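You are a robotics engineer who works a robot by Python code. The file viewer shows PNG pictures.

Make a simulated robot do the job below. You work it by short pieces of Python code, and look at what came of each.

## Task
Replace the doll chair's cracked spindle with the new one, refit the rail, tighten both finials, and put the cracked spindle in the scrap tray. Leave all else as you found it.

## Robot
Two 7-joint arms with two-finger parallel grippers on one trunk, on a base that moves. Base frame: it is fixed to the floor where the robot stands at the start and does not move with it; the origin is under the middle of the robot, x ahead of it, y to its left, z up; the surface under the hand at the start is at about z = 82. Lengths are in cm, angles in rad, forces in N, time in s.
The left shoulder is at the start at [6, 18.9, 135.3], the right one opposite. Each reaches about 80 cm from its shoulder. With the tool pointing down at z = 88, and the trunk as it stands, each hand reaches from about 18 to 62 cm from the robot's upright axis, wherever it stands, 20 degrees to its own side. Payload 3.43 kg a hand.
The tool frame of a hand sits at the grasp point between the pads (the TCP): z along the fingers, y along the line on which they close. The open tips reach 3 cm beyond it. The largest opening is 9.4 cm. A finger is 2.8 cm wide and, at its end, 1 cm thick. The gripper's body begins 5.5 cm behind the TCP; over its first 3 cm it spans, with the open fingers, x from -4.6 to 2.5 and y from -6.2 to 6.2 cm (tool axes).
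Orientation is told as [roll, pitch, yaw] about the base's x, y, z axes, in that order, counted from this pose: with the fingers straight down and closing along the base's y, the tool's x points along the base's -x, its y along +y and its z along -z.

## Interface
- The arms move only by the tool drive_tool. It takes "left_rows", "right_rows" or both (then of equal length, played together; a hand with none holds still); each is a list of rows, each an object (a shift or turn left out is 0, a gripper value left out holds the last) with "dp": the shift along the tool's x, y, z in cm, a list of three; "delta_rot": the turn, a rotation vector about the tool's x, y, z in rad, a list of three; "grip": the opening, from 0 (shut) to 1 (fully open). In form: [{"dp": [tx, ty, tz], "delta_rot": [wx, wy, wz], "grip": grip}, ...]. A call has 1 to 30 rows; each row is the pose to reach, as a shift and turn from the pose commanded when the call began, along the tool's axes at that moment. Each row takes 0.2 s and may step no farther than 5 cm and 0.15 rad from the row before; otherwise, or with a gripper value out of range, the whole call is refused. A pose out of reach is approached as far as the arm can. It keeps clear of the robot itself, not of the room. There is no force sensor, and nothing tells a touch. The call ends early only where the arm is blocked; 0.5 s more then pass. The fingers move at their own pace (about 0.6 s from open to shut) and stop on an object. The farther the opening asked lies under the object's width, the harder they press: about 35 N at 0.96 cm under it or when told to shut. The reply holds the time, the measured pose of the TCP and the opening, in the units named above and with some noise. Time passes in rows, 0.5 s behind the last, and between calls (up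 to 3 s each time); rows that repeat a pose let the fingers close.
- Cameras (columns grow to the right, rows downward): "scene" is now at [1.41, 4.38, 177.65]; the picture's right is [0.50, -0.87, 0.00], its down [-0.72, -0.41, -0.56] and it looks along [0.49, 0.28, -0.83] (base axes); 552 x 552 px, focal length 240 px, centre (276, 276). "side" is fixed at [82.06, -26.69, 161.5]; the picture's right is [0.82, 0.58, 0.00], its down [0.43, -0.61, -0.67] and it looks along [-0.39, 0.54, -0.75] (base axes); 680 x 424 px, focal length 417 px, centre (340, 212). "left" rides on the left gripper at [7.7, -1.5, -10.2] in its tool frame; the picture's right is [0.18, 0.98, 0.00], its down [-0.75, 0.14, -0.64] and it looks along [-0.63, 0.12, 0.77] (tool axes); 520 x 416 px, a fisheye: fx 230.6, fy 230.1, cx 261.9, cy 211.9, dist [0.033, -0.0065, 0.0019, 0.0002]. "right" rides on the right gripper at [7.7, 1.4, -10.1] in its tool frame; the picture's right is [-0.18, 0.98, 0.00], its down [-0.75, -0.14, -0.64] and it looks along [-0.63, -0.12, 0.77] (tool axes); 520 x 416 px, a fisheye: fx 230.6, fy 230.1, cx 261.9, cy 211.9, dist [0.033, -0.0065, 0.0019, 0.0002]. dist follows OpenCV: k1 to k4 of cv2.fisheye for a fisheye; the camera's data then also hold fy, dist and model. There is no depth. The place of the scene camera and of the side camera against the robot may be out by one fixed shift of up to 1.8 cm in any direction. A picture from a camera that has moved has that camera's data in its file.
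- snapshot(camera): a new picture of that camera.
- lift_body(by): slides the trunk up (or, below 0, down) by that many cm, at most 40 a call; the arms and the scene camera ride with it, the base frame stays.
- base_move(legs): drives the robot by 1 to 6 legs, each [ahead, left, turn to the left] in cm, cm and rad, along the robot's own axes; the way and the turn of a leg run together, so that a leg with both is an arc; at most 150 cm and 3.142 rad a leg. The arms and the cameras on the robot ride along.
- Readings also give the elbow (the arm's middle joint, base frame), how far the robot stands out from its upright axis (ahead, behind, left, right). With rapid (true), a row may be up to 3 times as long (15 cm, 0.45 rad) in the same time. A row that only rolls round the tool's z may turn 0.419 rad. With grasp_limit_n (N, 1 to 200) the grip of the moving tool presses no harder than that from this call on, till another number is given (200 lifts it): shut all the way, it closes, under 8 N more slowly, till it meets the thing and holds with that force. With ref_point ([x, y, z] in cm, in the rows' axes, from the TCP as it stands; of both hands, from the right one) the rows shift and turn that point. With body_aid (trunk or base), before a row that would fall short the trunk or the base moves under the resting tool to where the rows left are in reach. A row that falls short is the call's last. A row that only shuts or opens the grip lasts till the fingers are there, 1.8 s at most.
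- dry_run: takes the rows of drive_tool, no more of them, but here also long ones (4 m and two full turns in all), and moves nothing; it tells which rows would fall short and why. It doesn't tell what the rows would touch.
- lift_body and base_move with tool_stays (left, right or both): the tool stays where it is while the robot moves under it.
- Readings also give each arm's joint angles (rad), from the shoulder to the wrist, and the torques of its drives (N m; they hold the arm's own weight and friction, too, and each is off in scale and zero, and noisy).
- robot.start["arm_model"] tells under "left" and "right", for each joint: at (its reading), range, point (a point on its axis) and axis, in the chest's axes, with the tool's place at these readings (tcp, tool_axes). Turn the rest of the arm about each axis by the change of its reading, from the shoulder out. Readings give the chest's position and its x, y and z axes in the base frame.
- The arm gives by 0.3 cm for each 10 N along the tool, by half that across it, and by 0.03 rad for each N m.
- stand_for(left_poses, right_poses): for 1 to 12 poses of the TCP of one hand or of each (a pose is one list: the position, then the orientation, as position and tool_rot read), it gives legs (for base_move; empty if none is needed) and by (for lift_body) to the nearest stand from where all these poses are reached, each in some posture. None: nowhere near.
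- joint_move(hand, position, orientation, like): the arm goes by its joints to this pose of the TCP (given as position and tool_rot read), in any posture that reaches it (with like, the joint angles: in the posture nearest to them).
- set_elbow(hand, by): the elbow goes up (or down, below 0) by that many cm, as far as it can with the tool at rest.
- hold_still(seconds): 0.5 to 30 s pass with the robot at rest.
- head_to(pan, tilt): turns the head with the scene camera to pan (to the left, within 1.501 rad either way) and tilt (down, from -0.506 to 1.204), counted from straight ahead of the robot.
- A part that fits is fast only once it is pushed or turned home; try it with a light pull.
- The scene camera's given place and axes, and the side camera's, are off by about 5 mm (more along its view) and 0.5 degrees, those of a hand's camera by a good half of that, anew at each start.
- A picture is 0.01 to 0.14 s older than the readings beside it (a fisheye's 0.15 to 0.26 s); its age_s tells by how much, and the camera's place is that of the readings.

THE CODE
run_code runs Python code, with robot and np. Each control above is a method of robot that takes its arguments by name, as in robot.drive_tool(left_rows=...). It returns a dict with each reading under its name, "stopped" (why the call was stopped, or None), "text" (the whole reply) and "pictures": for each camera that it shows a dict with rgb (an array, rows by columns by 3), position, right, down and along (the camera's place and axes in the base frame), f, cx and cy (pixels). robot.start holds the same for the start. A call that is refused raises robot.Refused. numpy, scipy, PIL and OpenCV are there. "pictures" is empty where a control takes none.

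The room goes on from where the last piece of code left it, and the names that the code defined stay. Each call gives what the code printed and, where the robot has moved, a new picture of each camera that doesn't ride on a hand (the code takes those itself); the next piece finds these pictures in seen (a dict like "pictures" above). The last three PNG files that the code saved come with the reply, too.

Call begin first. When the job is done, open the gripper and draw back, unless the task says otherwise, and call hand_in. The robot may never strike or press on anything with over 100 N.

Request:
begin()

```text
The code runs in /workdir/runs/start0.
clock: 0.0
left_position: [26.95, 34.72, 121.62]
left_tool_rot: [-0.002, 0.0, -0.001]
left_opening: 9.39
left_joint angles: [0.646, 0.091, 0.29, 2.281, 0.0, 0.48, -0.646]
left_joint torques: [-0.46, -7.47, -6.64, -3.7, 0.03, -0.05, -0.07]
left_elbow: [14.48, 25.13, 164.7]
right_position: [34.72, 4.14, 117.09]
right_tool_rot: [-0.004, 0.002, 0.0]
right_opening: 9.44
right_joint angles: [-0.674, 0.417, 0.337, 1.848, 0.0, 0.539, 0.674]
right_joint torques: [0.02, -14.56, -6.23, -3.32, 0.02, 0.05, -0.07]
right_elbow: [21.59, -6.52, 159.11]
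trunk travel left (down, up): [-92.5, 6.5]
robot x, y, heading: [0.18, 0.07, 0.002]
stands out: [40.3, 23.0, 41.0, 28.0]
chest position: [0.07, 0.11, 135.26]
chest axes: [[1.0, 0.0, -0.0009], [0.0, 1.0, -0.0011], [0.0009, 0.0011, 1.0]]
head pan, tilt: [0.524, 0.97]
at 0 s; pictures: scene, side
```

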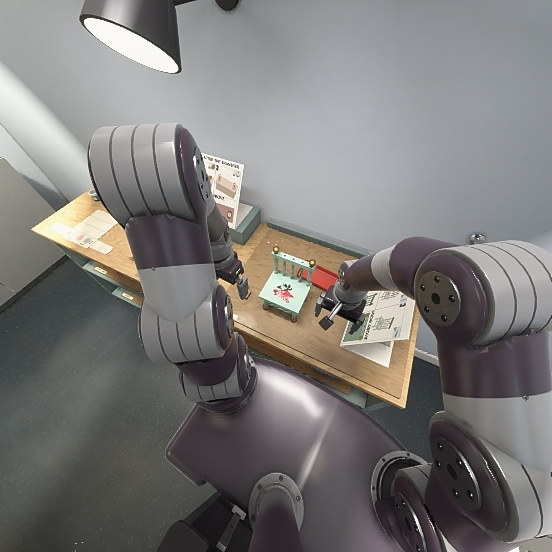

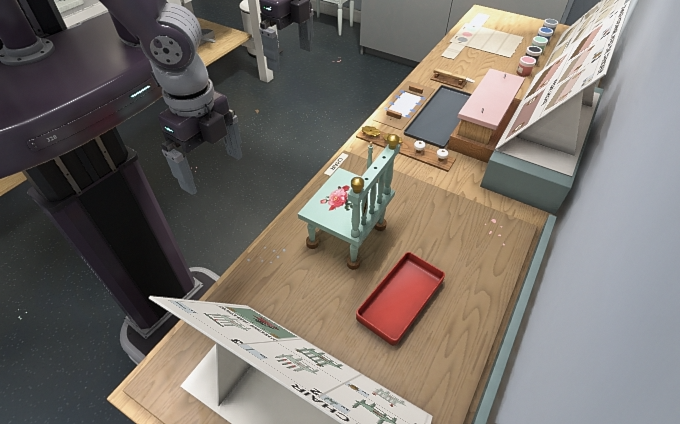

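```python
import numpy as np, cv2
from PIL import Image
print(robot.start.keys())
print(robot.start['arm_model'])
def save(p,name,scale=1,crop=None):
    im=Image.fromarray(p['rgb'] if isinstance(p,dict) else p)
    if crop: im=im.crop(crop)
    if scale!=1: im=im.resize((int(im.width*scale),int(im.height*scale)),Image.LANCZOS)
    im.save(name)
r=robot.snapshot(camera='left'); L=r['pictures']['left']; print({k:v for k,v in L.items() if k!='rgb'})
r=robot.snapshot(camera='right'); R=r['pictures']['right']; print({k:v for k,v in R.items() if k!='rgb'})
print(r['text'])
save(L,'l.png',2); save(R,'r.png',2)
save(robot.start['pictures']['side'],'s.png',4,(280,100,480,300))
for k,p in robot.start['pictures'].items(): print({k:v for k,v in p.items() if k!='rgb'})
```

```text
dict_keys(['stopped', 'text', 'clock', 'left_position', 'left_tool_rot', 'left_opening', 'left_joint angles', 'left_joint torques', 'left_elbow', 'right_position', 'right_tool_rot', 'right_opening', 'right_joint angles', 'right_joint torques', 'right_elbow', 'trunk travel left (down, up)', 'robot x, y, heading', 'stands out', 'chest position', 'chest axes', 'head pan, tilt', 'pictures', 'arm_model'])
{'left': {'at': [0.64595, 0.09111, 0.29025, 2.28062, -0.00017, 0.47962, -0.64577], 'range': [[-2.25147, 2.25147], [-0.31416, 2.70526], [-0.45379, 1.65806], [0.03491, 2.56563], [-2.86234, 2.86234], [-2.00713, 0.95993], [-3.00197, 3.00197]], 'point': [[5.88, 18.74, -9.93], [5.87, 18.73, 0.07], [7.01, 19.58, 15.88], [14.29, 25.06, 29.34], [19.94, 29.33, 23.27], [26.73, 34.45, 6.96], [26.74, 34.46, -0.04]], 'axis': [[-0.0009, -0.0011, 1.0], [-0.6019, 0.7985, 0.0003], [-0.6019, 0.7985, 0.0003], [-0.6019, 0.7985, 0.0003], [-0.3693, -0.2788, 0.8865], [-0.6019, 0.7986, 0.0004], [-0.0009, -0.0011, 1.0]], 'slides': [False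, False, False, False, False, False, False], 'tcp': [26.75, 34.48, -13.54], 'tool_axes': [[-1.0, 0.0, -0.0009], [0.0, 1.0, 0.0011], [0.0009, 0.0011, -1.0]]}, 'right': {'at': [-0.6737, 0.41678, 0.33737, 1.8483, 0.0, 0.53913, 0.67352], 'range': [[-2.25147, 2.25147], [-0.31416, 2.70526], [-0.45379, 1.65806], [0.03491, 2.56563], [-2.86234, 2.86234], [-2.00713, 0.95993], [-3.00197, 3.00197]], 'point': [[5.88, -19.02, -9.98], [5.87, -19.03, 0.02], [10.88, -15.04, 14.55], [21.35, -6.69, 23.76], [27.15, -2.06, 18.13], [34.54, 3.85, 2.36], [34.55, 3.86, -4.64]], 'axis': [[0.0009, 0.0011, -1.0], [-0.6238, 0.7815, 0.0003], [-0.6238, 0.7815, 0.0003], [-0.6238, 0.7815, 0.0003], [0.402, 0.3212, -0.8575], [-0.6238, 0.7815, 0.0003], [0.0008, 0.001, -1.0]], 'slides': [False, False, False, False, False, False, False], 'tcp': [34.56, 3.87, -18.14], 'tool_axes': [[-1.0, -0.0002, -0.0008], [-0.0002, 1.0, 0.001], [0.0008, 0.001, -1.0]]}}
{'position': array([ 19.38,  33.4 , 131.8 ]), 'right': array([-0.1832,  0.9831, -0.0016]), 'down': array([0.7549, 0.1417, 0.6403]), 'along': array([ 0.6298,  0.1162, -0.768 ]), 'f': 230.6, 'cx': 261.9, 'cy': 211.9, 'fy': 230.1, 'dist': array([ 0.033 , -0.0065,  0.0019,  0.0002]), 'model': 'fisheye', 'age_s': 0.198}
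{'position': array([ 27.08,   5.66, 127.23]), 'right': array([ 0.1825,  0.9832, -0.0016]), 'down': array([ 0.7542, -0.1389,  0.6418]), 'along': array([ 0.6308, -0.1183, -0.7669]), 'f': 230.6, 'cx': 261.9, 'cy': 211.9, 'fy': 230.1, 'dist': array([ 0.033 , -0.0065,  0.0019,  0.0002]), 'model': 'fisheye', 'age_s': 0.18}
taken
{'position': array([  1.41,   4.38, 177.65]), 'right': array([ 5.002e-01, -8.659e-01,  5.000e-04]), 'down': array([-0.7154, -0.4136, -0.5632]), 'along': array([ 0.4879,  0.2814, -0.8263]), 'f': 240.5, 'cx': 276.0, 'cy': 276.0, 'age_s': 0.025}
{'position': array([ 27.08,   5.66, 127.23]), 'right': array([ 0.1825,  0.9832, -0.0016]), 'down': array([ 0.7542, -0.1389,  0.6418]), 'along': array([ 0.6308, -0.1183, -0.7669]), 'f': 230.6, 'cx': 261.9, 'cy': 211.9, 'fy': 230.1, 'dist': array([ 0.033 , -0.0065,  0.0019,  0.0002]), 'model': 'fisheye', 'age_s': 0.18}
{'position': array([ 19.38,  33.4 , 131.8 ]), 'right': array([-0.1832,  0.9831, -0.0016]), 'down': array([0.7549, 0.1417, 0.6403]), 'along': array([ 0.6298,  0.1162, -0.768 ]), 'f': 230.6, 'cx': 261.9, 'cy': 211.9, 'fy': 230.1, 'dist': array([ 0.033 , -0.0065,  0.0019,  0.0002]), 'model': 'fisheye', 'age_s': 0.198}
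{'position': array([ 82.06, -26.69, 161.5 ]), 'right': array([0.8163, 0.5776, 0.    ]), 'down': array([ 0.4306, -0.6085, -0.6666]), 'along': array([-0.385 ,  0.5441, -0.7454]), 'f': 417.3, 'cx': 340.0, 'cy': 212.0, 'age_s': 0.029}
at 0 s; pictures: l.png, r.png, s.png
```

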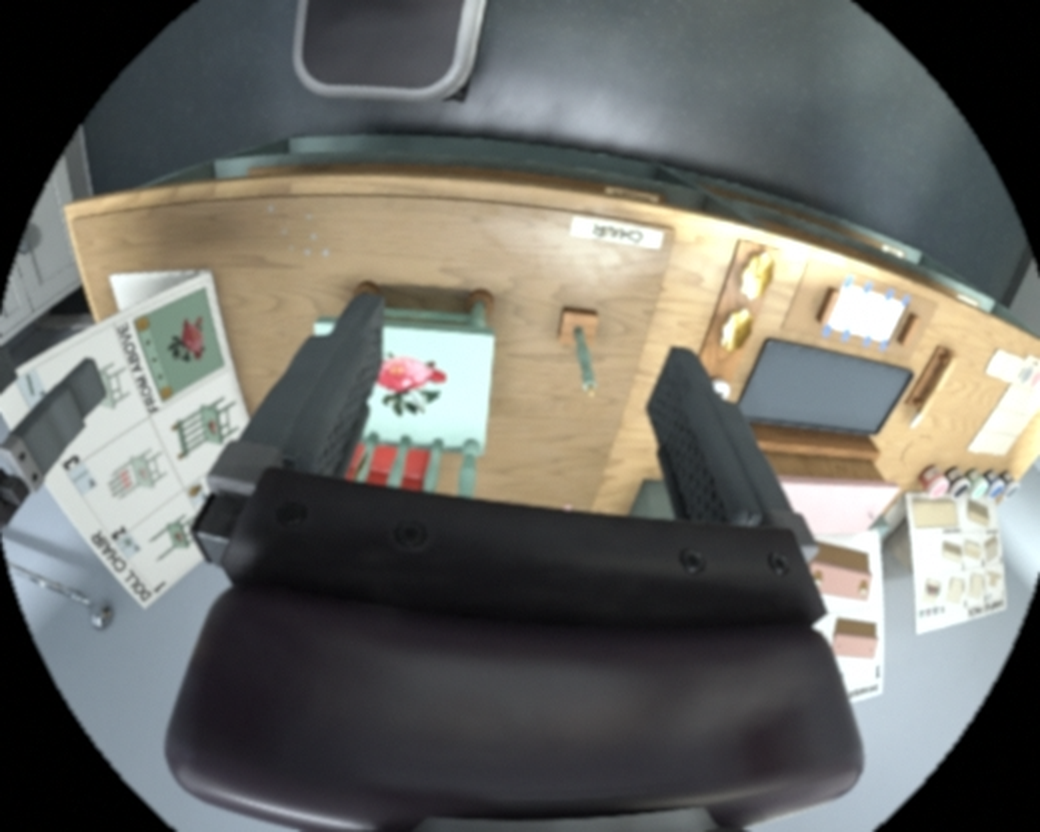

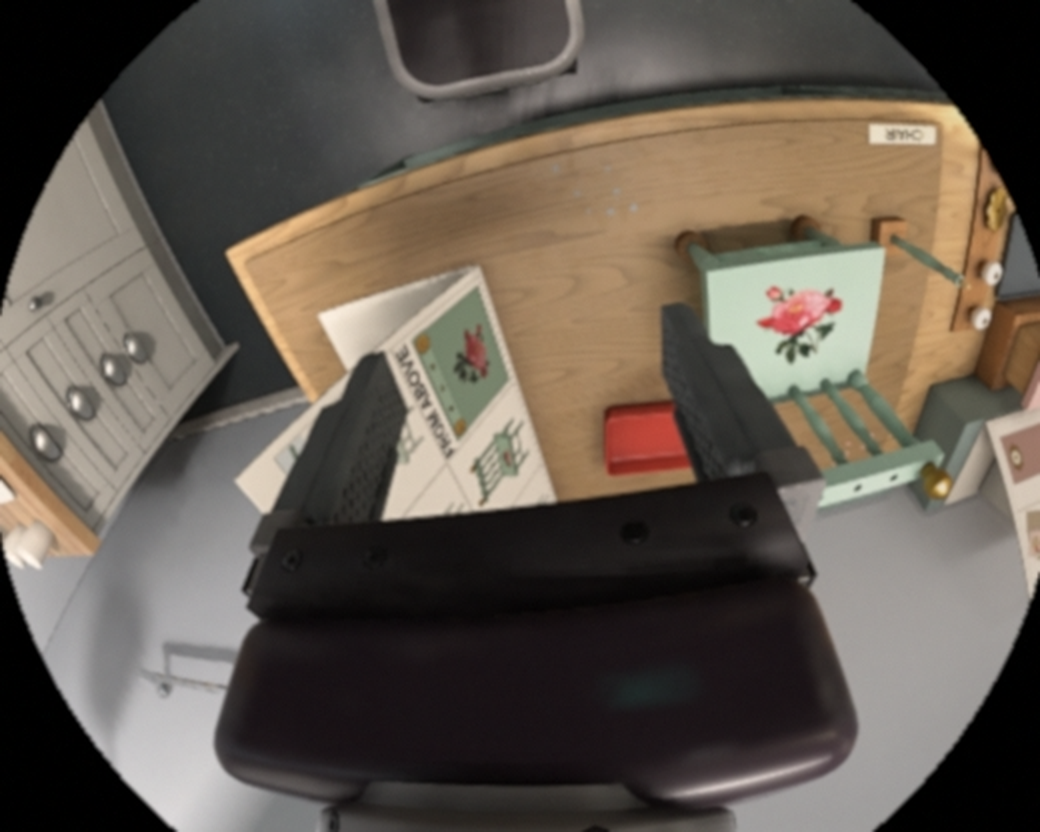

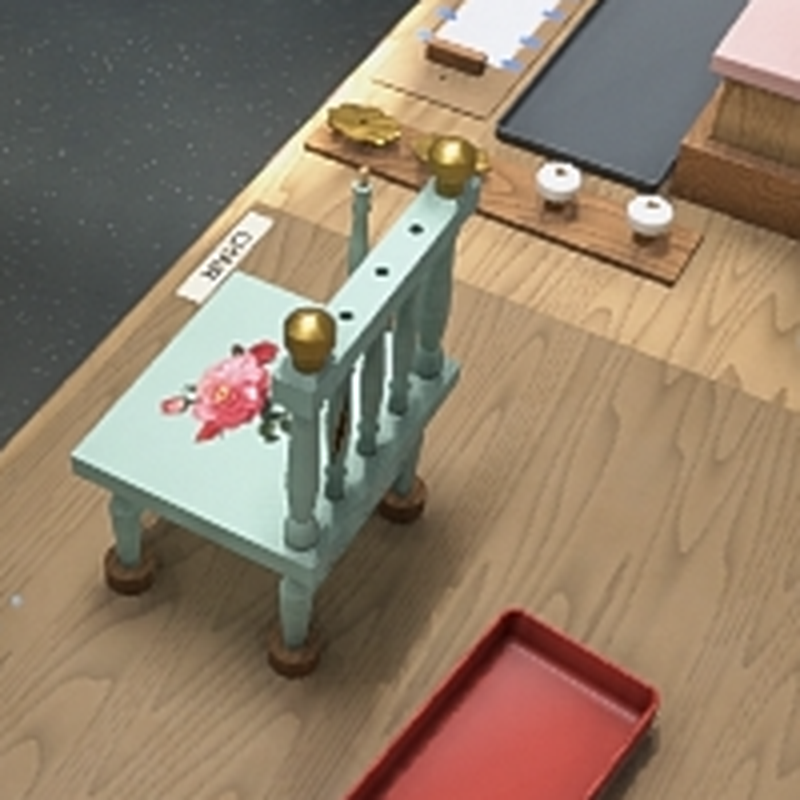

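```python
from scipy.spatial.transform import Rotation as Rot, Slerp
R0=np.diag([-1.,1,-1])
def rpy2R(rpy): return Rot.from_euler('xyz',rpy).as_matrix()@R0
def R2rpy(R): return Rot.from_matrix(R@R0.T).as_euler('xyz')
def ray(p,uv):
    u,v=uv
    if p.get('model')=='fisheye':
        x=(u-p['cx'])/p['f']; y=(v-p['cy'])/p['fy']; td=np.hypot(x,y); k=p['dist']; t=td
        for _ in range(20): t=td/(1+k[0]*t**2+k[1]*t**4+k[2]*t**6+k[3]*t**8)
        d=np.array([x/td*np.sin(t),y/td*np.sin(t),np.cos(t)]) if td>1e-9 else np.array([0,0,1.])
    else:
        d=np.array([(u-p['cx'])/p['f'],(v-p['cy'])/p['f'],1.])
    d=d[0]*p['right']+d[1]*p['down']+d[2]*p['along']
    return np.array(p['position'],float),d/np.linalg.norm(d)
def proj(p,X):
    X=np.asarray(X,float); d=X-p['position']
    x=d@p['right']; y=d@p['down']; z=d@p['along']
    if p.get('model')=='fisheye':
        r=np.hypot(x,y)+1e-12; t=np.arctan2(r,z); k=p['dist']; td=t*(1+k[0]*t**2+k[1]*t**4+k[2]*t**6+k[3]*t**8)
        return np.stack([p['cx']+p['f']*td*x/r,p['cy']+p['fy']*td*y/r],-1)
    return np.stack([p['cx']+p['f']*x/z,p['cy']+p['f']*y/z],-1)
def onz(p,uv,z):
    o,d=ray(p,uv); return o+d*(z-o[2])/d[2]
def tri(obs):
    A=np.zeros((3,3)); b=np.zeros(3)
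    for p,uv in obs:
        o,d=ray(p,uv); M=np.eye(3)-np.outer(d,d); A+=M; b+=M@o
    X=np.linalg.solve(A,b)
    return X,[np.round(proj(p,X)-np.array(uv),1) for p,uv in obs]
def view(p,X,half=10,n=900,up=(0,0,1)):
    # virtual pinhole view looking at X
    X=np.array(X,float); a=X-p['position']; D=np.linalg.norm(a); a/=D
    r=np.cross(a,up); r/=np.linalg.norm(r); d=np.cross(a,r); f=n/2*D/half
    u,v=np.meshgrid(np.arange(n),np.arange(n))
    P=p['position']+a+((u-n/2)/f)[...,None]*r+((v-n/2)/f)[...,None]*d
    m=proj(p,P).astype(np.float32)
    img=cv2.remap(p['rgb'],m[...,0],m[...,1],cv2.INTER_CUBIC)
    return dict(rgb=img,position=p['position'],right=r,down=d,along=a,f=f,cx=n/2,cy=n/2)
S0=robot.start['pictures']['side']; C0=robot.start['pictures']['scene']
np.set_printoptions(precision=2,suppress=True)
def sc(u,v): return (280+u/4-.375,100+v/4-.375)
print('finial R',tri([(S0,sc(309,333)),(C0,(312.5,263))]))
print('finial L',tri([(S0,sc(452,161)),(C0,(276,249.5)),(R,(468,241))]))
print('spindle top',tri([(S0,sc(363,172)),(L,(295,196)),(R,(482,141))]))
print('seat FL',tri([(S0,sc(240,271)),(L,(247,167)),(R,(441.5,123))]))
print('seat FR',tri([(S0,sc(72,457)),(L,(157,161)),(R,(353,135))]))
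save(C0,'c.png',5,(230,220,430,380))
save(S0,'s.png',3,(140,280,450,424))
```

```text
finial R (array([ 53.36,  19.21, 108.98]), [array([ 0.2, -0.2]), array([0.1, 0.1])])
finial L (array([ 52.51,  33.31, 109.47]), [array([ 0.5, -1.2]), array([ 1.3, -0.7]), array([ 0.5, -3.6])])
spindle top (array([42.25, 43.25, 97.47]), [array([ 2.2, -0.9]), array([-2.8, -2.2]), array([ 1.2, -0.6])])
seat FL (array([39.64, 33.97, 94.86]), [array([ 2.1, -0.7]), array([-2.2, -0.7]), array([ 0.2, -1.7])])
seat FR (array([40.87, 16.89, 94.86]), [array([ 2.8, -1.1]), array([-1.7, -0.8]), array([-1.6, -1.5])])
at 0 s; pictures: c.png, s.png
```

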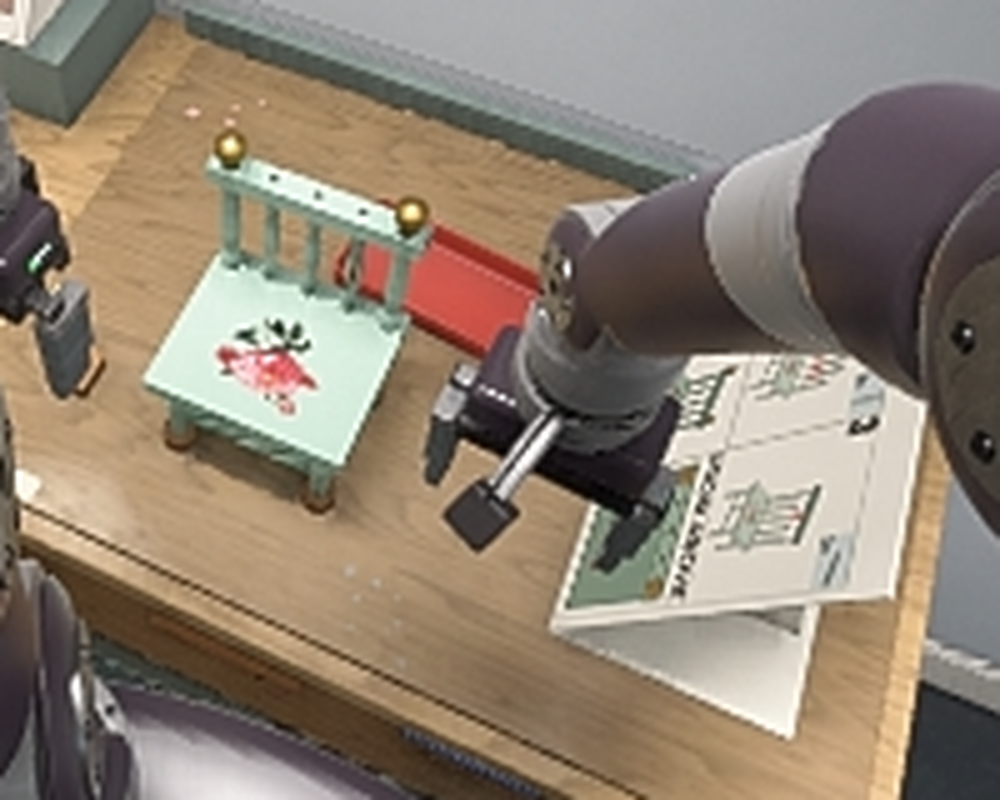

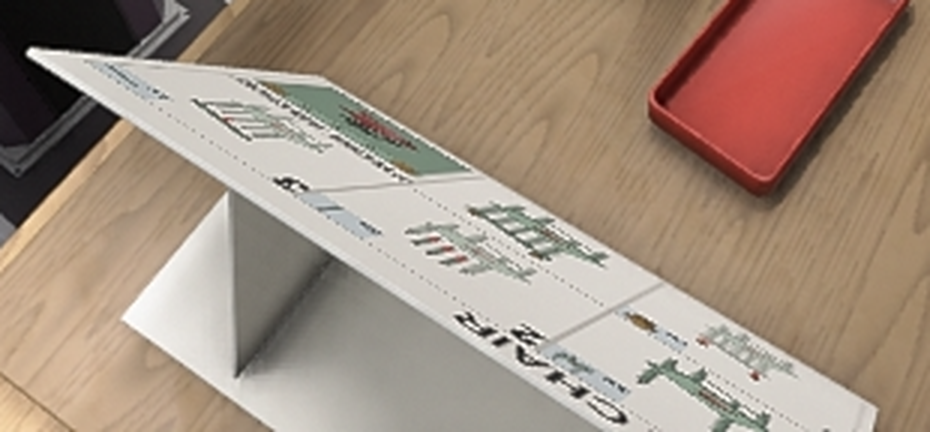

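```python
print('card top near',tri([(S0,(149.5,296)),(C0,(408.7,339))]))
print('card bot near',tri([(S0,(247.5,305)),(C0,(340,346)),(R,(240,133))]))
print('card base',tri([(S0,(181,386)),(C0,(388.7,367)),(R,(160,157))]))
print('table corner',tri([(S0,(107,399)),(C0,(405,408)),(R,(113,126))]))
for uv in [(409,252),(446,273),(397,346),(356,317)]: print('tray',onz(S0,uv,84))
print('foot FR',tri([(S0,sc(128,572)),(C0,(293.5,319)),(R,(343,121))]))
print('card far',tri([(S0,(432,416)),(L,(72,303))]))
class Arm: pass
cmd={}
last={}
def upd(r):
    last.update(r); return r
upd(robot.start)
for h in ('left','right'):
    cmd[h]=[np.array(robot.start[h+'_position'],float),rpy2R(robot.start[h+'_tool_rot'])]
def meas(h): return np.array(last[h+'_position'],float),rpy2R(last[h+'_tool_rot'])
def st(h=None):
    for k in ([h] if h else ['left','right']):
        print(k,last[k+'_position'],last[k+'_tool_rot'],'open',last[k+'_opening'],'q',last[k+'_joint angles'],'tq',last[k+'_joint torques'],'elb',last[k+'_elbow'])
def rows_for(h,poses):
    p0,Rc=cmd[h]; rows=[]
    for p,Rm,g in poses:
        row={'dp':[float(x) for x in Rc.T@(p-p0)],'delta_rot':[float(x) for x in Rot.from_matrix(Rc.T@Rm).as_rotvec()]}
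        if g is not None: row['grip']=float(g)
        rows.append(row)
    return rows
def path(h,p=None,Rm=None,g=None,step=3.,rstep=0.12,n=None):
    p0,Rc=cmd[h]
    p=p0 if p is None else np.array(p,float)
    if Rm is None: Rm=Rc
    elif np.shape(Rm)==(3,): Rm=rpy2R(Rm)
    rv=Rot.from_matrix(Rc.T@Rm).as_rotvec()
    if n is None: n=int(max(1,np.ceil(np.linalg.norm(p-p0)/step),np.ceil(np.linalg.norm(rv)/rstep)))
    return [(p0+(p-p0)*i/n,Rc@Rot.from_rotvec(rv*i/n).as_matrix(),g) for i in range(1,n+1)]
def play(h,poses,chunk=30,**kw):
    for i in range(0,len(poses),chunk):
        ps=poses[i:i+chunk]
        r=upd(robot.drive_tool(**{h+'_rows':rows_for(h,ps)},**kw))
        if r['stopped']:
            print('STOPPED',r['stopped']); print(r['text'])
            cmd[h]=list(meas(h)); return r
        cmd[h]=[ps[-1][0].copy(),ps[-1][1].copy()]
    return r
def mv(h,p=None,Rm=None,g=None,step=3.,rstep=0.12,n=None,**kw):
    r=play(h,path(h,p,Rm,g,step,rstep,n),**kw)
    pm,Rmm=meas(h)
    print(h,'at',pm,np.round(last[h+'_tool_rot'],3).tolist(),'err',np.round(pm-cmd[h][0],2),'rerr',np.round(Rot.from_matrix(Rmm@cmd[h][1].T).as_rotvec()*100,1),'open',last[h+'_opening'])
    return r
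def dry(h,p=None,Rm=None):
    r=robot.dry_run(**{h+'_rows':rows_for(h,path(h,p,Rm,None,4.5,0.14))}); print(r['text']); return r
def snap(c):
    return robot.snapshot(camera=c)['pictures'][c]
```

```text
card top near (array([ 42.04, -17.19, 108.99]), [array([ 0.6, -0.2]), array([0.3, 0.2])])
card bot near (array([41.31, -2.02, 83.58]), [array([ 1.5, -0.2]), array([ 0.2, -1.7]), array([-3. , -3.5])])
card base (array([ 42.9 , -21.01,  83.13]), [array([ 2.7, -0. ]), array([-0.1, -1.2]), array([-3. , -2.1])])
table corner (array([ 32.75, -30.42,  81.34]), [array([2.3, 0.5]), array([ 0.4, -1.4]), array([-2.1, -2.5])])
tray [62.07 28.97 84.  ]
tray [71.51 28.65 84.  ]
tray [71.14  7.85 84.  ]
tray [61.24  8.37 84.  ]
foot FR (array([42.08, 18.83, 83.61]), [array([ 1.4, -0.8]), array([ 0.9, -0.7]), array([-1., -3.])])
card far (array([ 81.44, -10.34, 111.38]), [array([-11.8,   4.2]), array([3.4, 3.4])])
at 0 s; pictures: none, as the robot has not moved
```

```python
def frame(z,x):
    z=np.array(z,float); z/=np.linalg.norm(z); x=np.array(x,float); x=x-z*(x@z); x/=np.linalg.norm(x)
    return np.stack([x,np.cross(z,x),z],1)
Rc=frame((0,-0.42,-0.9),(0,1,0))
dry('right',(48,-3,115),Rc)
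```

```text
right hand would fall short: row 12 (row 12: joint 6 at its end (1 is at the shoulder); short by 0.9 cm and 0.087 rad; another posture of the arm reaches the last pose; with body_aid the robot looks for a place from which the rows are in reach)
at 0 s; pictures: scene, side
```

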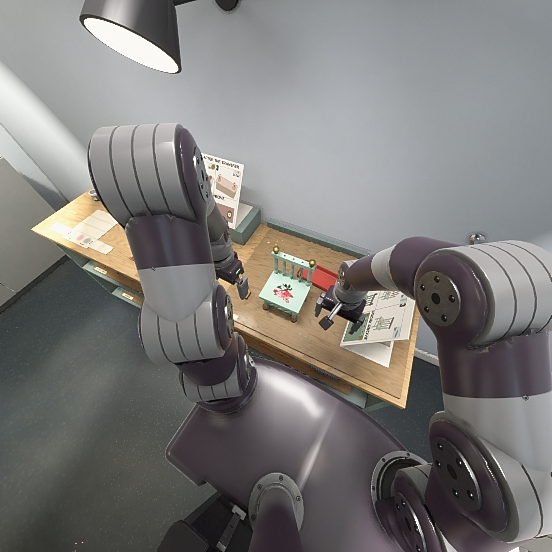

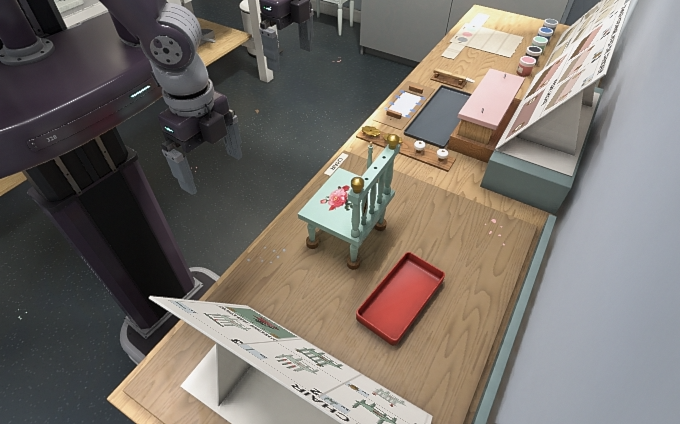

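```python
Rc=frame((0.2,-0.25,-0.95),(-0.2,1,0))
mv('right',(54,-7,114),Rc)
st('right')
P=snap('right'); save(P,'r.png',2)
v=view(P,(58,-9,96),half=22,n=1000); save(v,'v.png')
```

```text
right at [ 53.96  -7.1  114.02] [0.16, -0.28, -1.419] err [-0.04 -0.1   0.02] rerr [ 0.4  0.1 -0. ] open 9.44
right [53.96, -7.1, 114.02] [0.16, -0.28, -1.419] open 9.44 q [-0.365, 0.738, 0.333, 1.347, -0.497, 0.677, 2.145] tq [0.27, -19.79, -7.19, -4.43, -0.32, -0.02, -0.01] elb [30.71, -9.58, 151.93]
at 4 s; pictures: scene, side, r.png, v.png
```

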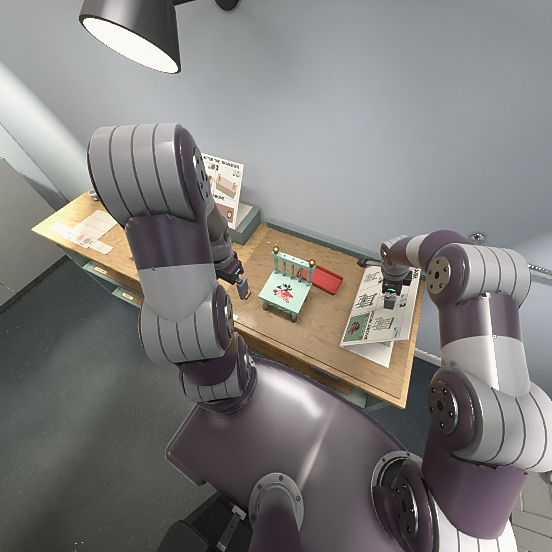

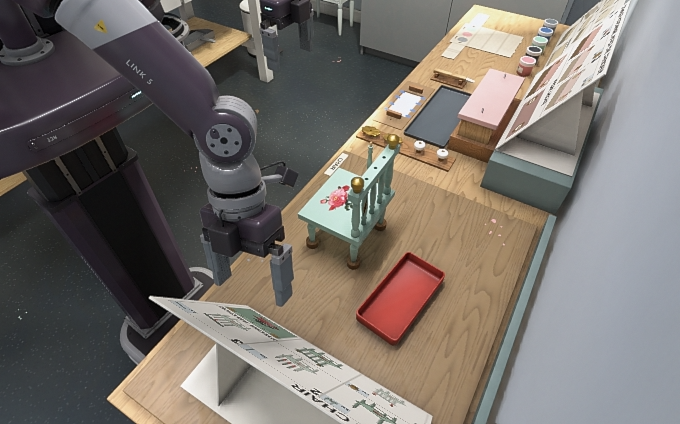

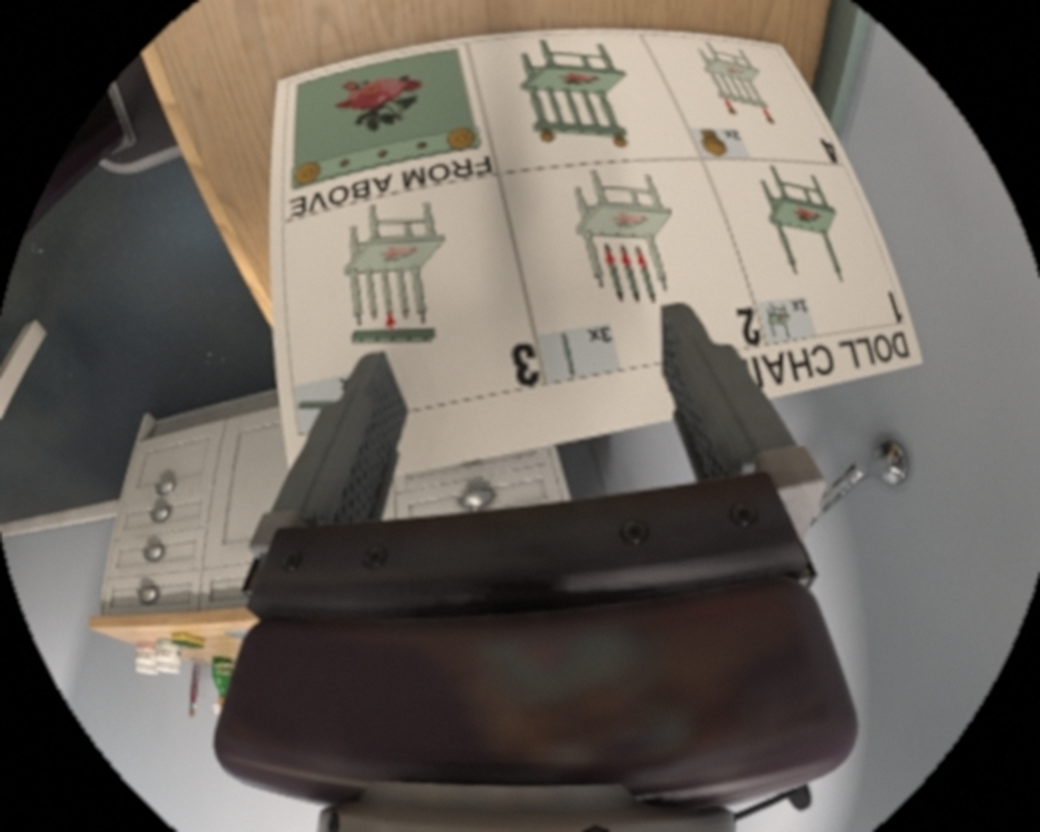

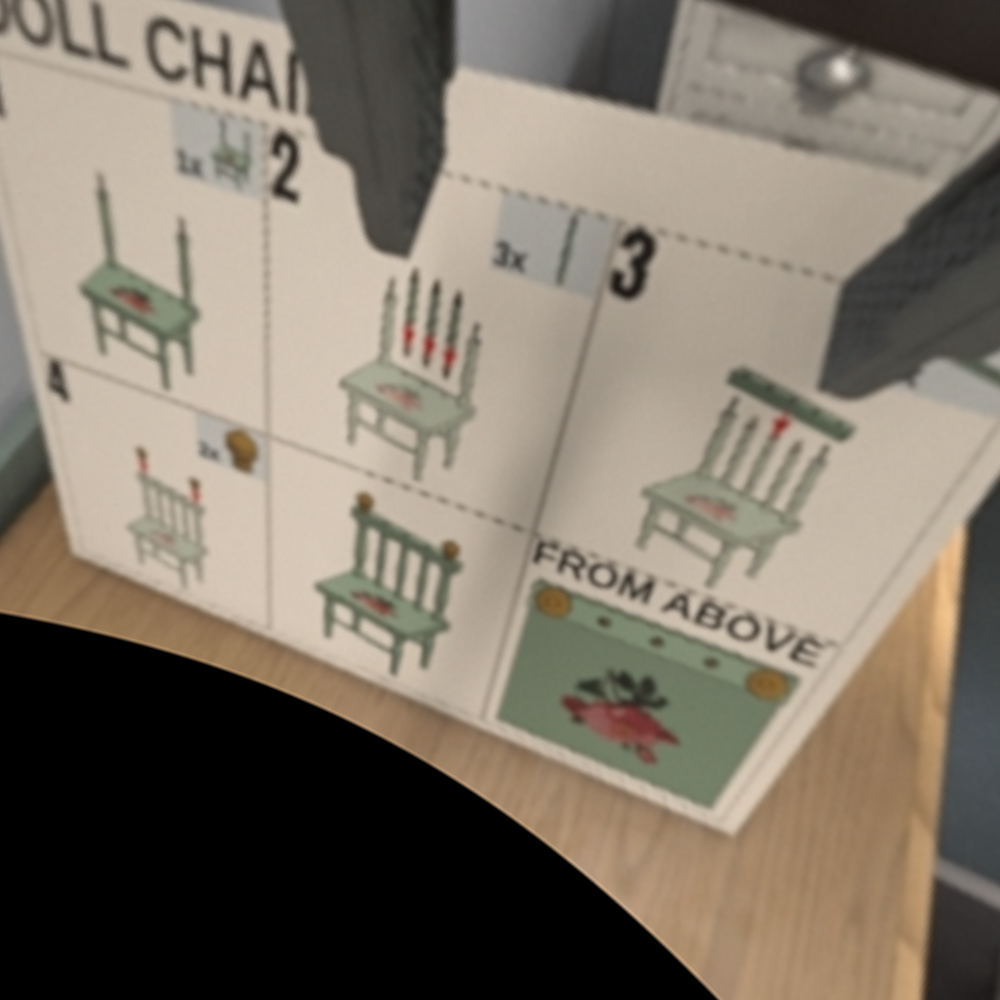

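```python
mv('right',(36,-12,122),(0,0,0))
for uv in [(107,399),(290,203),(472,5)]: print('edge',onz(S0,uv,82))
r=upd(robot.base_move(legs=[[0,24,0]])); print(r['text'])
for h in cmd: cmd[h]=list(meas(h))
r=upd(robot.head_to(pan=0,tilt=0.95))
```

```text
right at [ 35.8  -12.2  121.92] [0.005, -0.001, -0.001] err [-0.2  -0.2  -0.08] rerr [ 0.5 -0.1 -0.1] open 9.44
edge [ 32.73 -30.58  82.  ]
edge [28.54 26.38 82.  ]
edge [ 16.81 170.49  82.  ]
clock: 8.8
left_position: [26.95, 58.44, 121.45]
left_tool_rot: [-0.004, 0.002, 0.004]
left_opening: 9.39
left_joint angles: [0.648, 0.093, 0.29, 2.279, 0.002, 0.482, -0.649]
left_joint torques: [-0.73, -8.13, -6.59, -3.38, 0.08, 0.01, -0.1]
left_elbow: [14.35, 48.71, 164.37]
right_position: [35.84, 11.48, 121.96]
right_tool_rot: [0.004, -0.001, 0.001]
right_opening: 9.44
right_joint angles: [-0.215, 0.15, 0.34, 2.079, 0.01, 0.571, 0.209]
right_joint torques: [0.47, -10.32, -5.37, -3.82, -0.05, 0.09, -0.03]
right_elbow: [18.74, 7.07, 163.46]
trunk travel left (down, up): [-92.5, 6.5]
robot x, y, heading: [-0.03, 23.2, 0.005]
stands out: [40.8, 23.0, 41.1, 26.4]
chest position: [0.12, 23.71, 135.32]
chest axes: [[1.0, 0.0032, -0.0009], [-0.0032, 1.0, -0.0022], [0.0009, 0.0022, 1.0]]
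head pan, tilt: [0.524, 0.97]
at 10 s; pictures: scene, side
```

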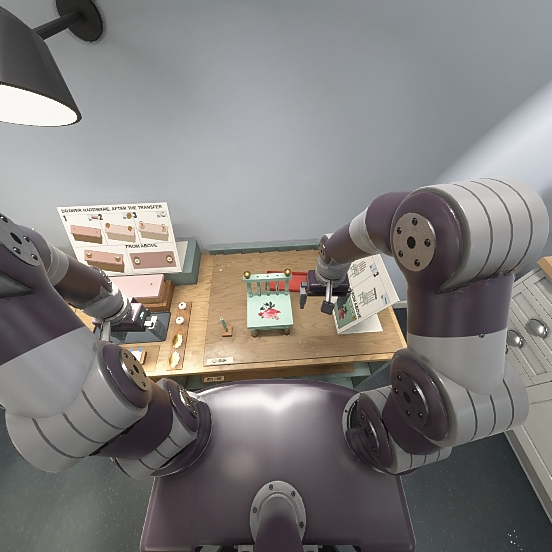

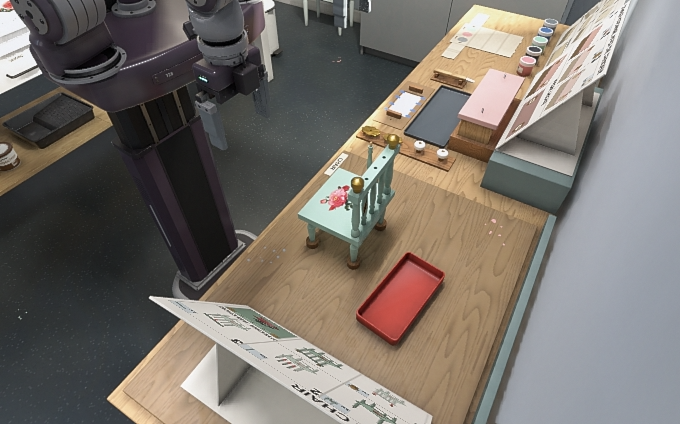

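```python
views={}
def look(h,name,settle=0.5):
    r=upd(robot.hold_still(seconds=settle))
    P=snap(h); P['tcp'],P['R']=meas(h); P['cmd']=[cmd[h][0].copy(),cmd[h][1].copy()]; P['hand']=h; P['q']=np.array(last[h+'_joint angles']); views[name]=P
    return P
mv('right',(47,25,117),(0,-0.5,0.06))
P=look('right','a1'); save(P,'r.png',2)
mv('right',(46,24,111),(0,-0.85,0.06))
st('right')
P=look('right','a2'); save(P,'r2.png',2)
save(view(P,(53,26,102),half=11,n=1000),'v.png')
```

```text
right at [ 46.87  24.87 116.97] [0.002, -0.5, 0.064] err [-0.13 -0.13 -0.03] rerr [0.2 0.  0.5] open 9.44
right at [ 46.02  23.88 111.05] [0.002, -0.848, 0.061] err [ 0.02 -0.12  0.05] rerr [0.1 0.2 0.3] open 9.44
right [46.02, 23.88, 111.05] [0.002, -0.848, 0.061] open 9.44 q [-0.637, -0.054, 1.663, 1.044, -2.11, 0.497, 2.576] tq [0.75, -11.97, -7.14, -4.09, -0.31, 0.53, -0.05] elb [18.05, 13.46, 146.96]
at 14 s; pictures: scene, side, r.png, r2.png, v.png
```

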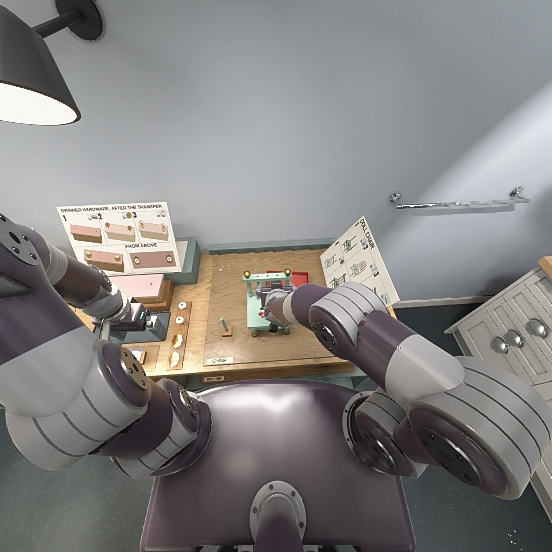

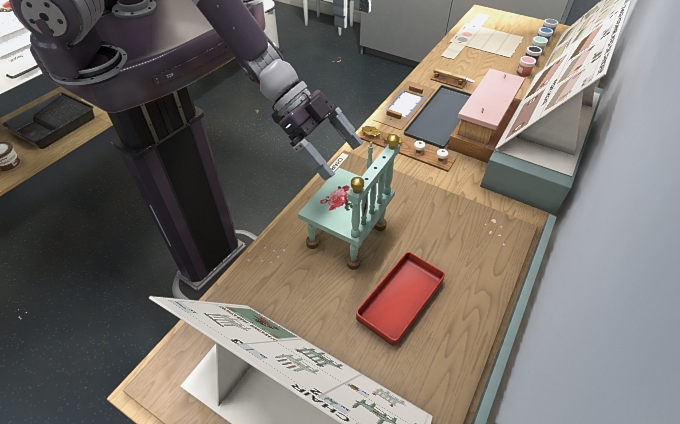

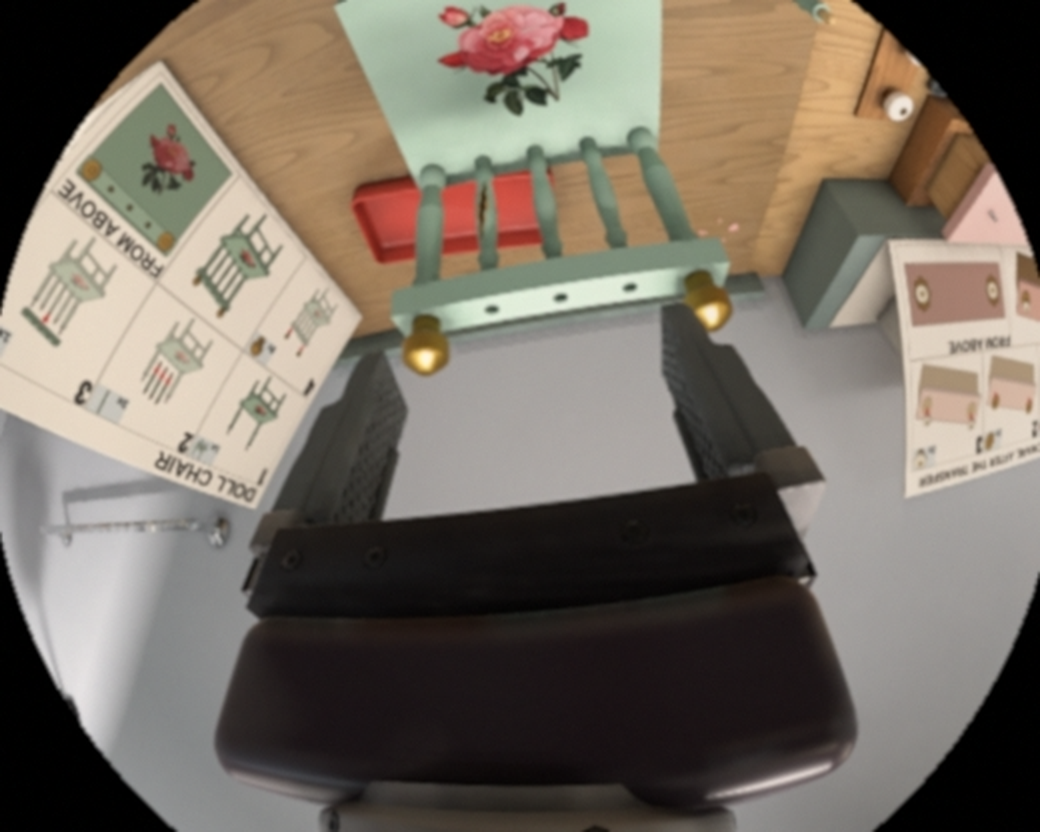

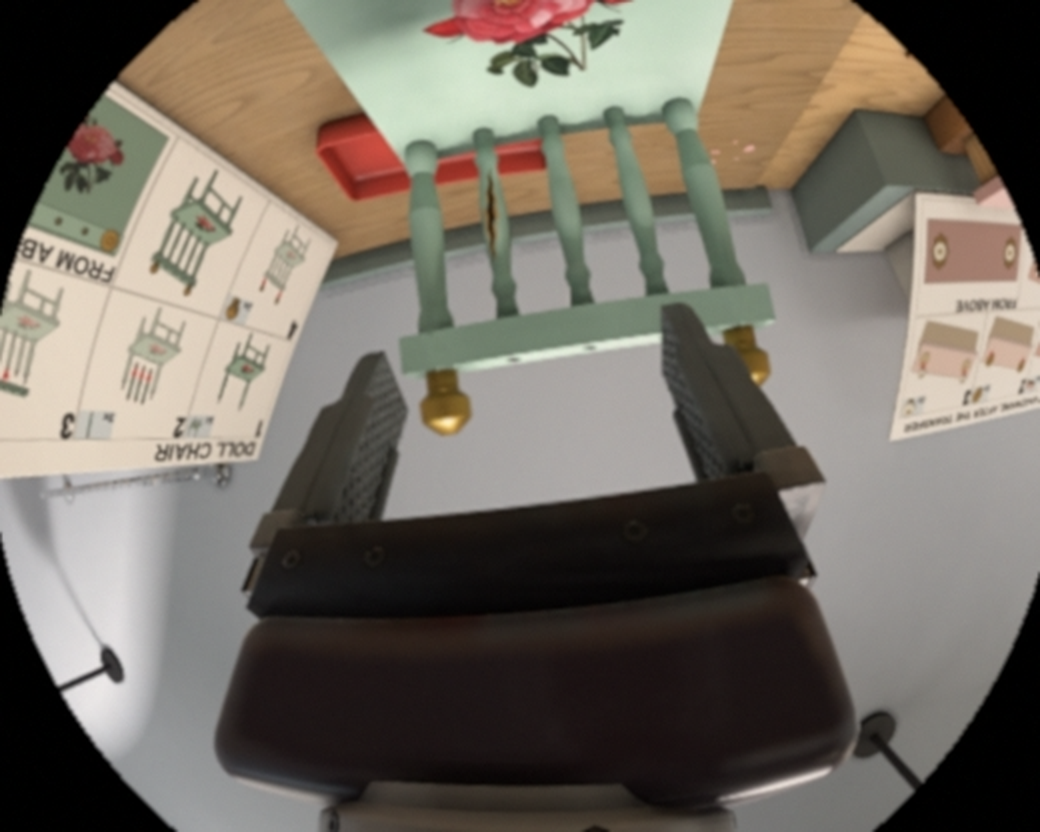

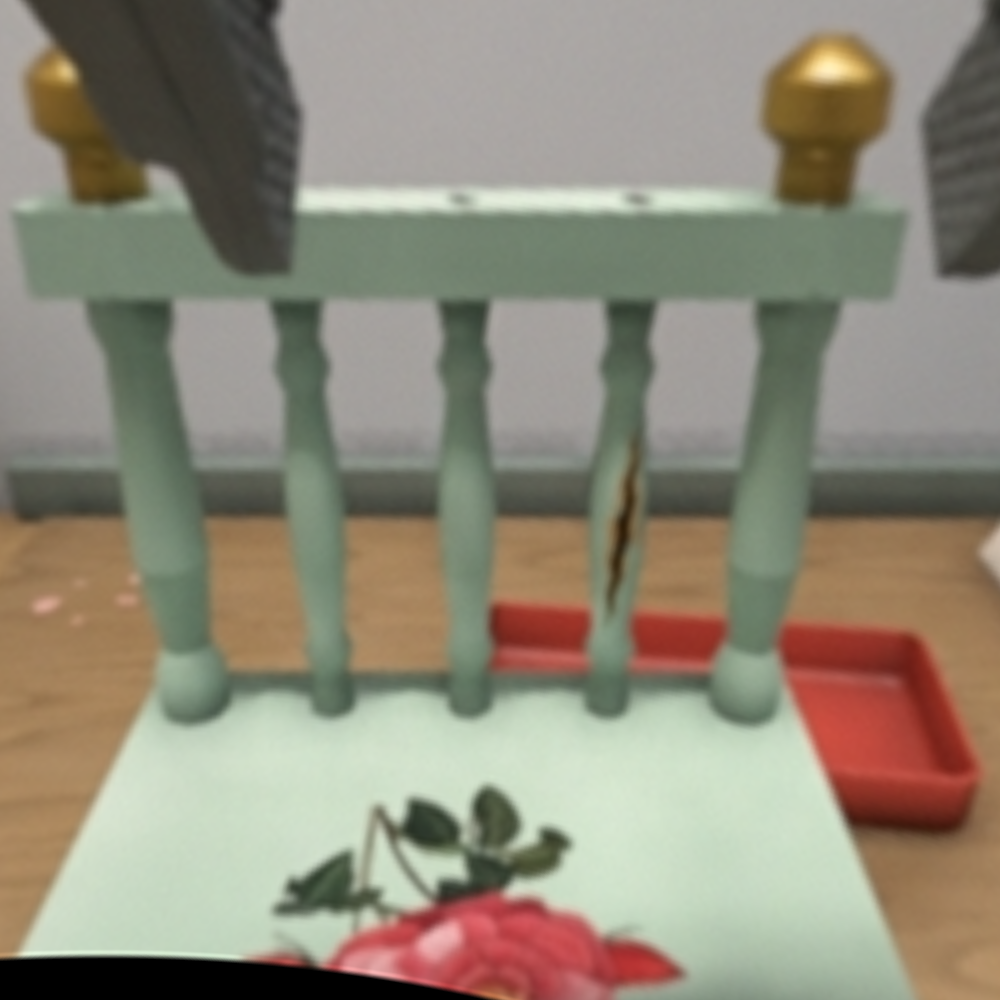

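```python
mv('right',(47,25,117),(0,-0.5,0.06))
mv('right',(52,25,117.5),(0,0,0.06)); st('right')
P=look('right','b0'); save(P,'r.png',2)
```

```text
right at [ 46.93  24.9  116.9 ] [0.003, -0.497, 0.059] err [-0.07 -0.1  -0.1 ] rerr [0.2 0.3 0. ] open 9.44
right at [ 51.99  24.79 117.45] [0.004, -0.001, 0.058] err [-0.01 -0.21 -0.05] rerr [ 0.4 -0.1 -0.2] open 9.44
right [51.99, 24.79, 117.45] [0.004, -0.001, 0.058] open 9.44 q [-0.41, 0.969, -0.152, 1.447, 0.005, 0.874, 0.353] tq [0.03, -20.72, -7.16, -4.88, -0.04, -0.06, -0.02] elb [30.72, 15.08, 152.5]
at 18 s; pictures: scene, side, r.png
```

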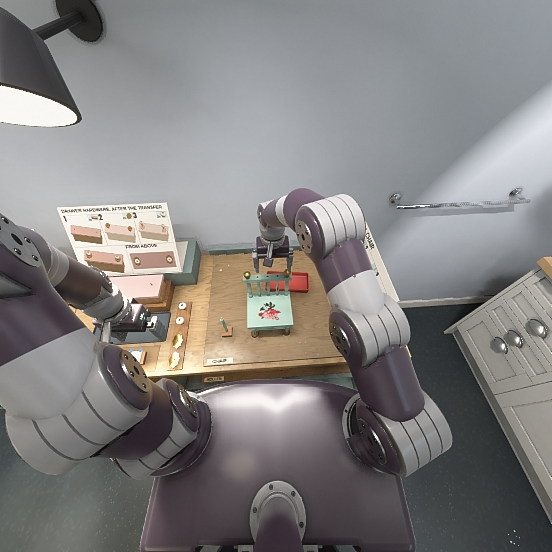

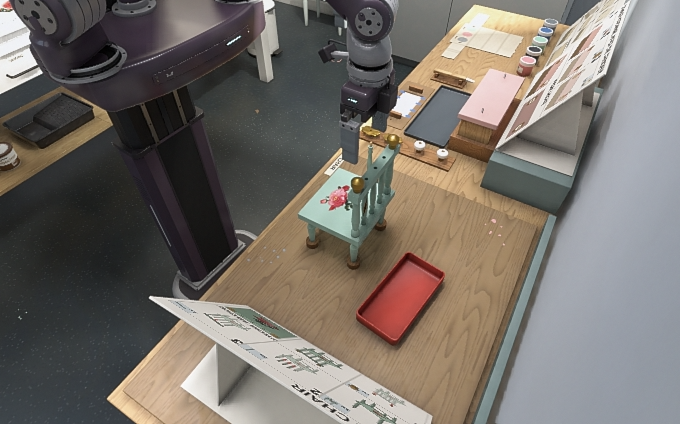

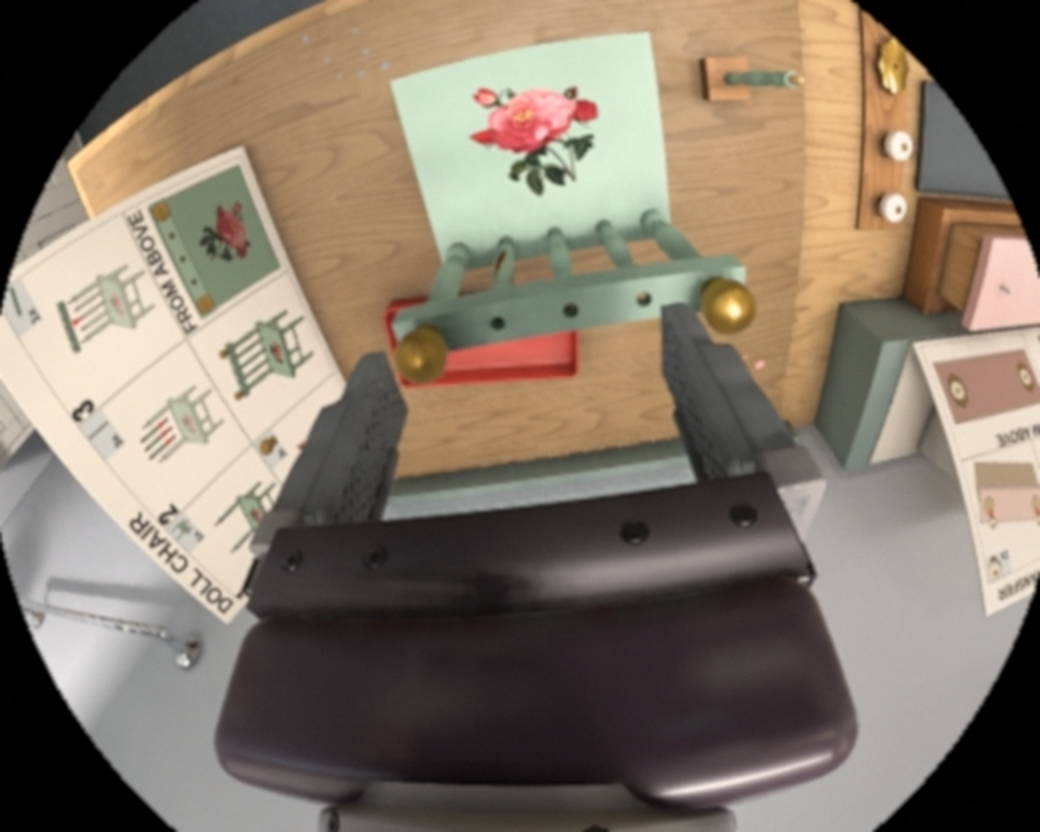

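```python
A=[]
for i in range(8):
    r=robot.hold_still(seconds=0.5); A.append(list(r['right_position'])+list(r['right_tool_rot'])+list(r['right_joint angles'])+list(r['right_joint torques']))
A=np.array(A); np.set_printoptions(precision=4,suppress=True,linewidth=200); print(A.mean(0)); print(A.std(0))
def look(h,name,n=3):
    A=[];Rs=[];Q=[];Cs=[]
    for i in range(n):
        r=upd(robot.hold_still(seconds=0.5)); A.append(r[h+'_position']); Rs.append(rpy2R(r[h+'_tool_rot'])); Q.append(r[h+'_joint angles'])
    P=snap(h); P['tcp']=np.mean(A,0); P['R']=Rot.from_matrix(np.array(Rs)).mean().as_matrix()
    P['cmd']=[cmd[h][0].copy(),cmd[h][1].copy()]; P['hand']=h; P['q']=np.mean(Q,0); views[name]=P
    return P
def yawto(h,y,p=None,g=None,rs=0.35,**kw):
    # roll round tool z, unwrapped; yawc keeps the unwrapped yaw
    y0=yawc[h]; p0=cmd[h][0]; p=p0 if p is None else np.array(p,float)
    pure=np.linalg.norm(p-p0)<1e-6
    n=int(max(1,np.ceil(abs(y-y0)/(rs if pure else min(rs,0.14))),np.ceil(np.linalg.norm(p-p0)/3)))
    Rc=cmd[h][1]
    poses=[(p0+(p-p0)*i/n,Rc@Rot.from_rotvec([0,0,-(y-y0)*i/n]).as_matrix(),g) for i in range(1,n+1)]
    ch=int(max(1,min(30,2.9/(abs(y-y0)/n+1e-9))))
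    r=play(h,poses,chunk=ch,**kw)
    if r['stopped']:
        ym=R2rpy(cmd[h][1])[2]; yawc[h]=ym+2*np.pi*np.round(((y+y0)/2-ym)/(2*np.pi))
    else: yawc[h]=y
    return r
yawc={'right':0.06,'left':0.0}
ims=[]
for i,y in enumerate([0.06,-1.2,-2.4,1.3,2.3,3.2]):
    yawto('right',y)
    P=look('right','b%d'%i); print(y,P['tcp'],R2rpy(P['R']),P['q'], P['R'].T@(P['position']-P['tcp']))
    ims.append(P['rgb'][:280,60:460])
yawto('right',0.06)
save(np.vstack([np.hstack(ims[:3]),np.hstack(ims[3:])]),'m.png',1.3)
```

```text
[ 52.11    24.7925 117.4363   0.003   -0.001    0.058   -0.412    0.9691  -0.15     1.447    0.003    0.873    0.354    0.3725 -20.4775  -7.2675  -5.0187  -0.       0.0437  -0.0488]
[0.0265 0.0066 0.0328 0.     0.     0.     0.     0.0003 0.     0.     0.     0.     0.     0.118  0.2331 0.1749 0.2371 0.026  0.018  0.0289]
0.06 [ 52.12    24.79   117.4467] [ 0.003 -0.001  0.058] [-0.412  0.969 -0.15   1.447  0.003  0.873  0.354] [  7.7998   1.4656 -10.1668]
-1.2 [ 52.15    24.7733 117.4667] [ 0.001 -0.004 -1.2  ] [-0.414  0.955 -0.119  1.428 -0.003  0.878  1.618] [  7.6575   1.3399 -10.1227]
-2.4 [ 52.0833  24.8567 117.57  ] [ 0.     0.002 -2.402] [-0.414  0.937 -0.087  1.414  0.     0.874  2.817] [  7.8612   1.5046 -10.0043]
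1.3 [ 52.07    24.8967 117.6267] [0.002  0.002  1.2953] [-0.414  0.902 -0.01   1.363 -0.002  0.887 -0.878] [  7.6612   1.4769 -10.1051]
2.3 [ 52.0733  24.85   117.62  ] [ 0.    -0.001  2.296] [-0.412  0.89   0.01   1.354  0.003  0.885 -1.883] [  7.7705   1.4886 -10.0178]
3.2 [ 52.0967  24.86   117.5933] [ 0.002 -0.001 -3.083] [-0.414   0.887   0.0247  1.34    0.      0.89   -2.782 ] [  7.7119   1.4648 -10.0615]
at 41 s; pictures: scene, side, m.png
```

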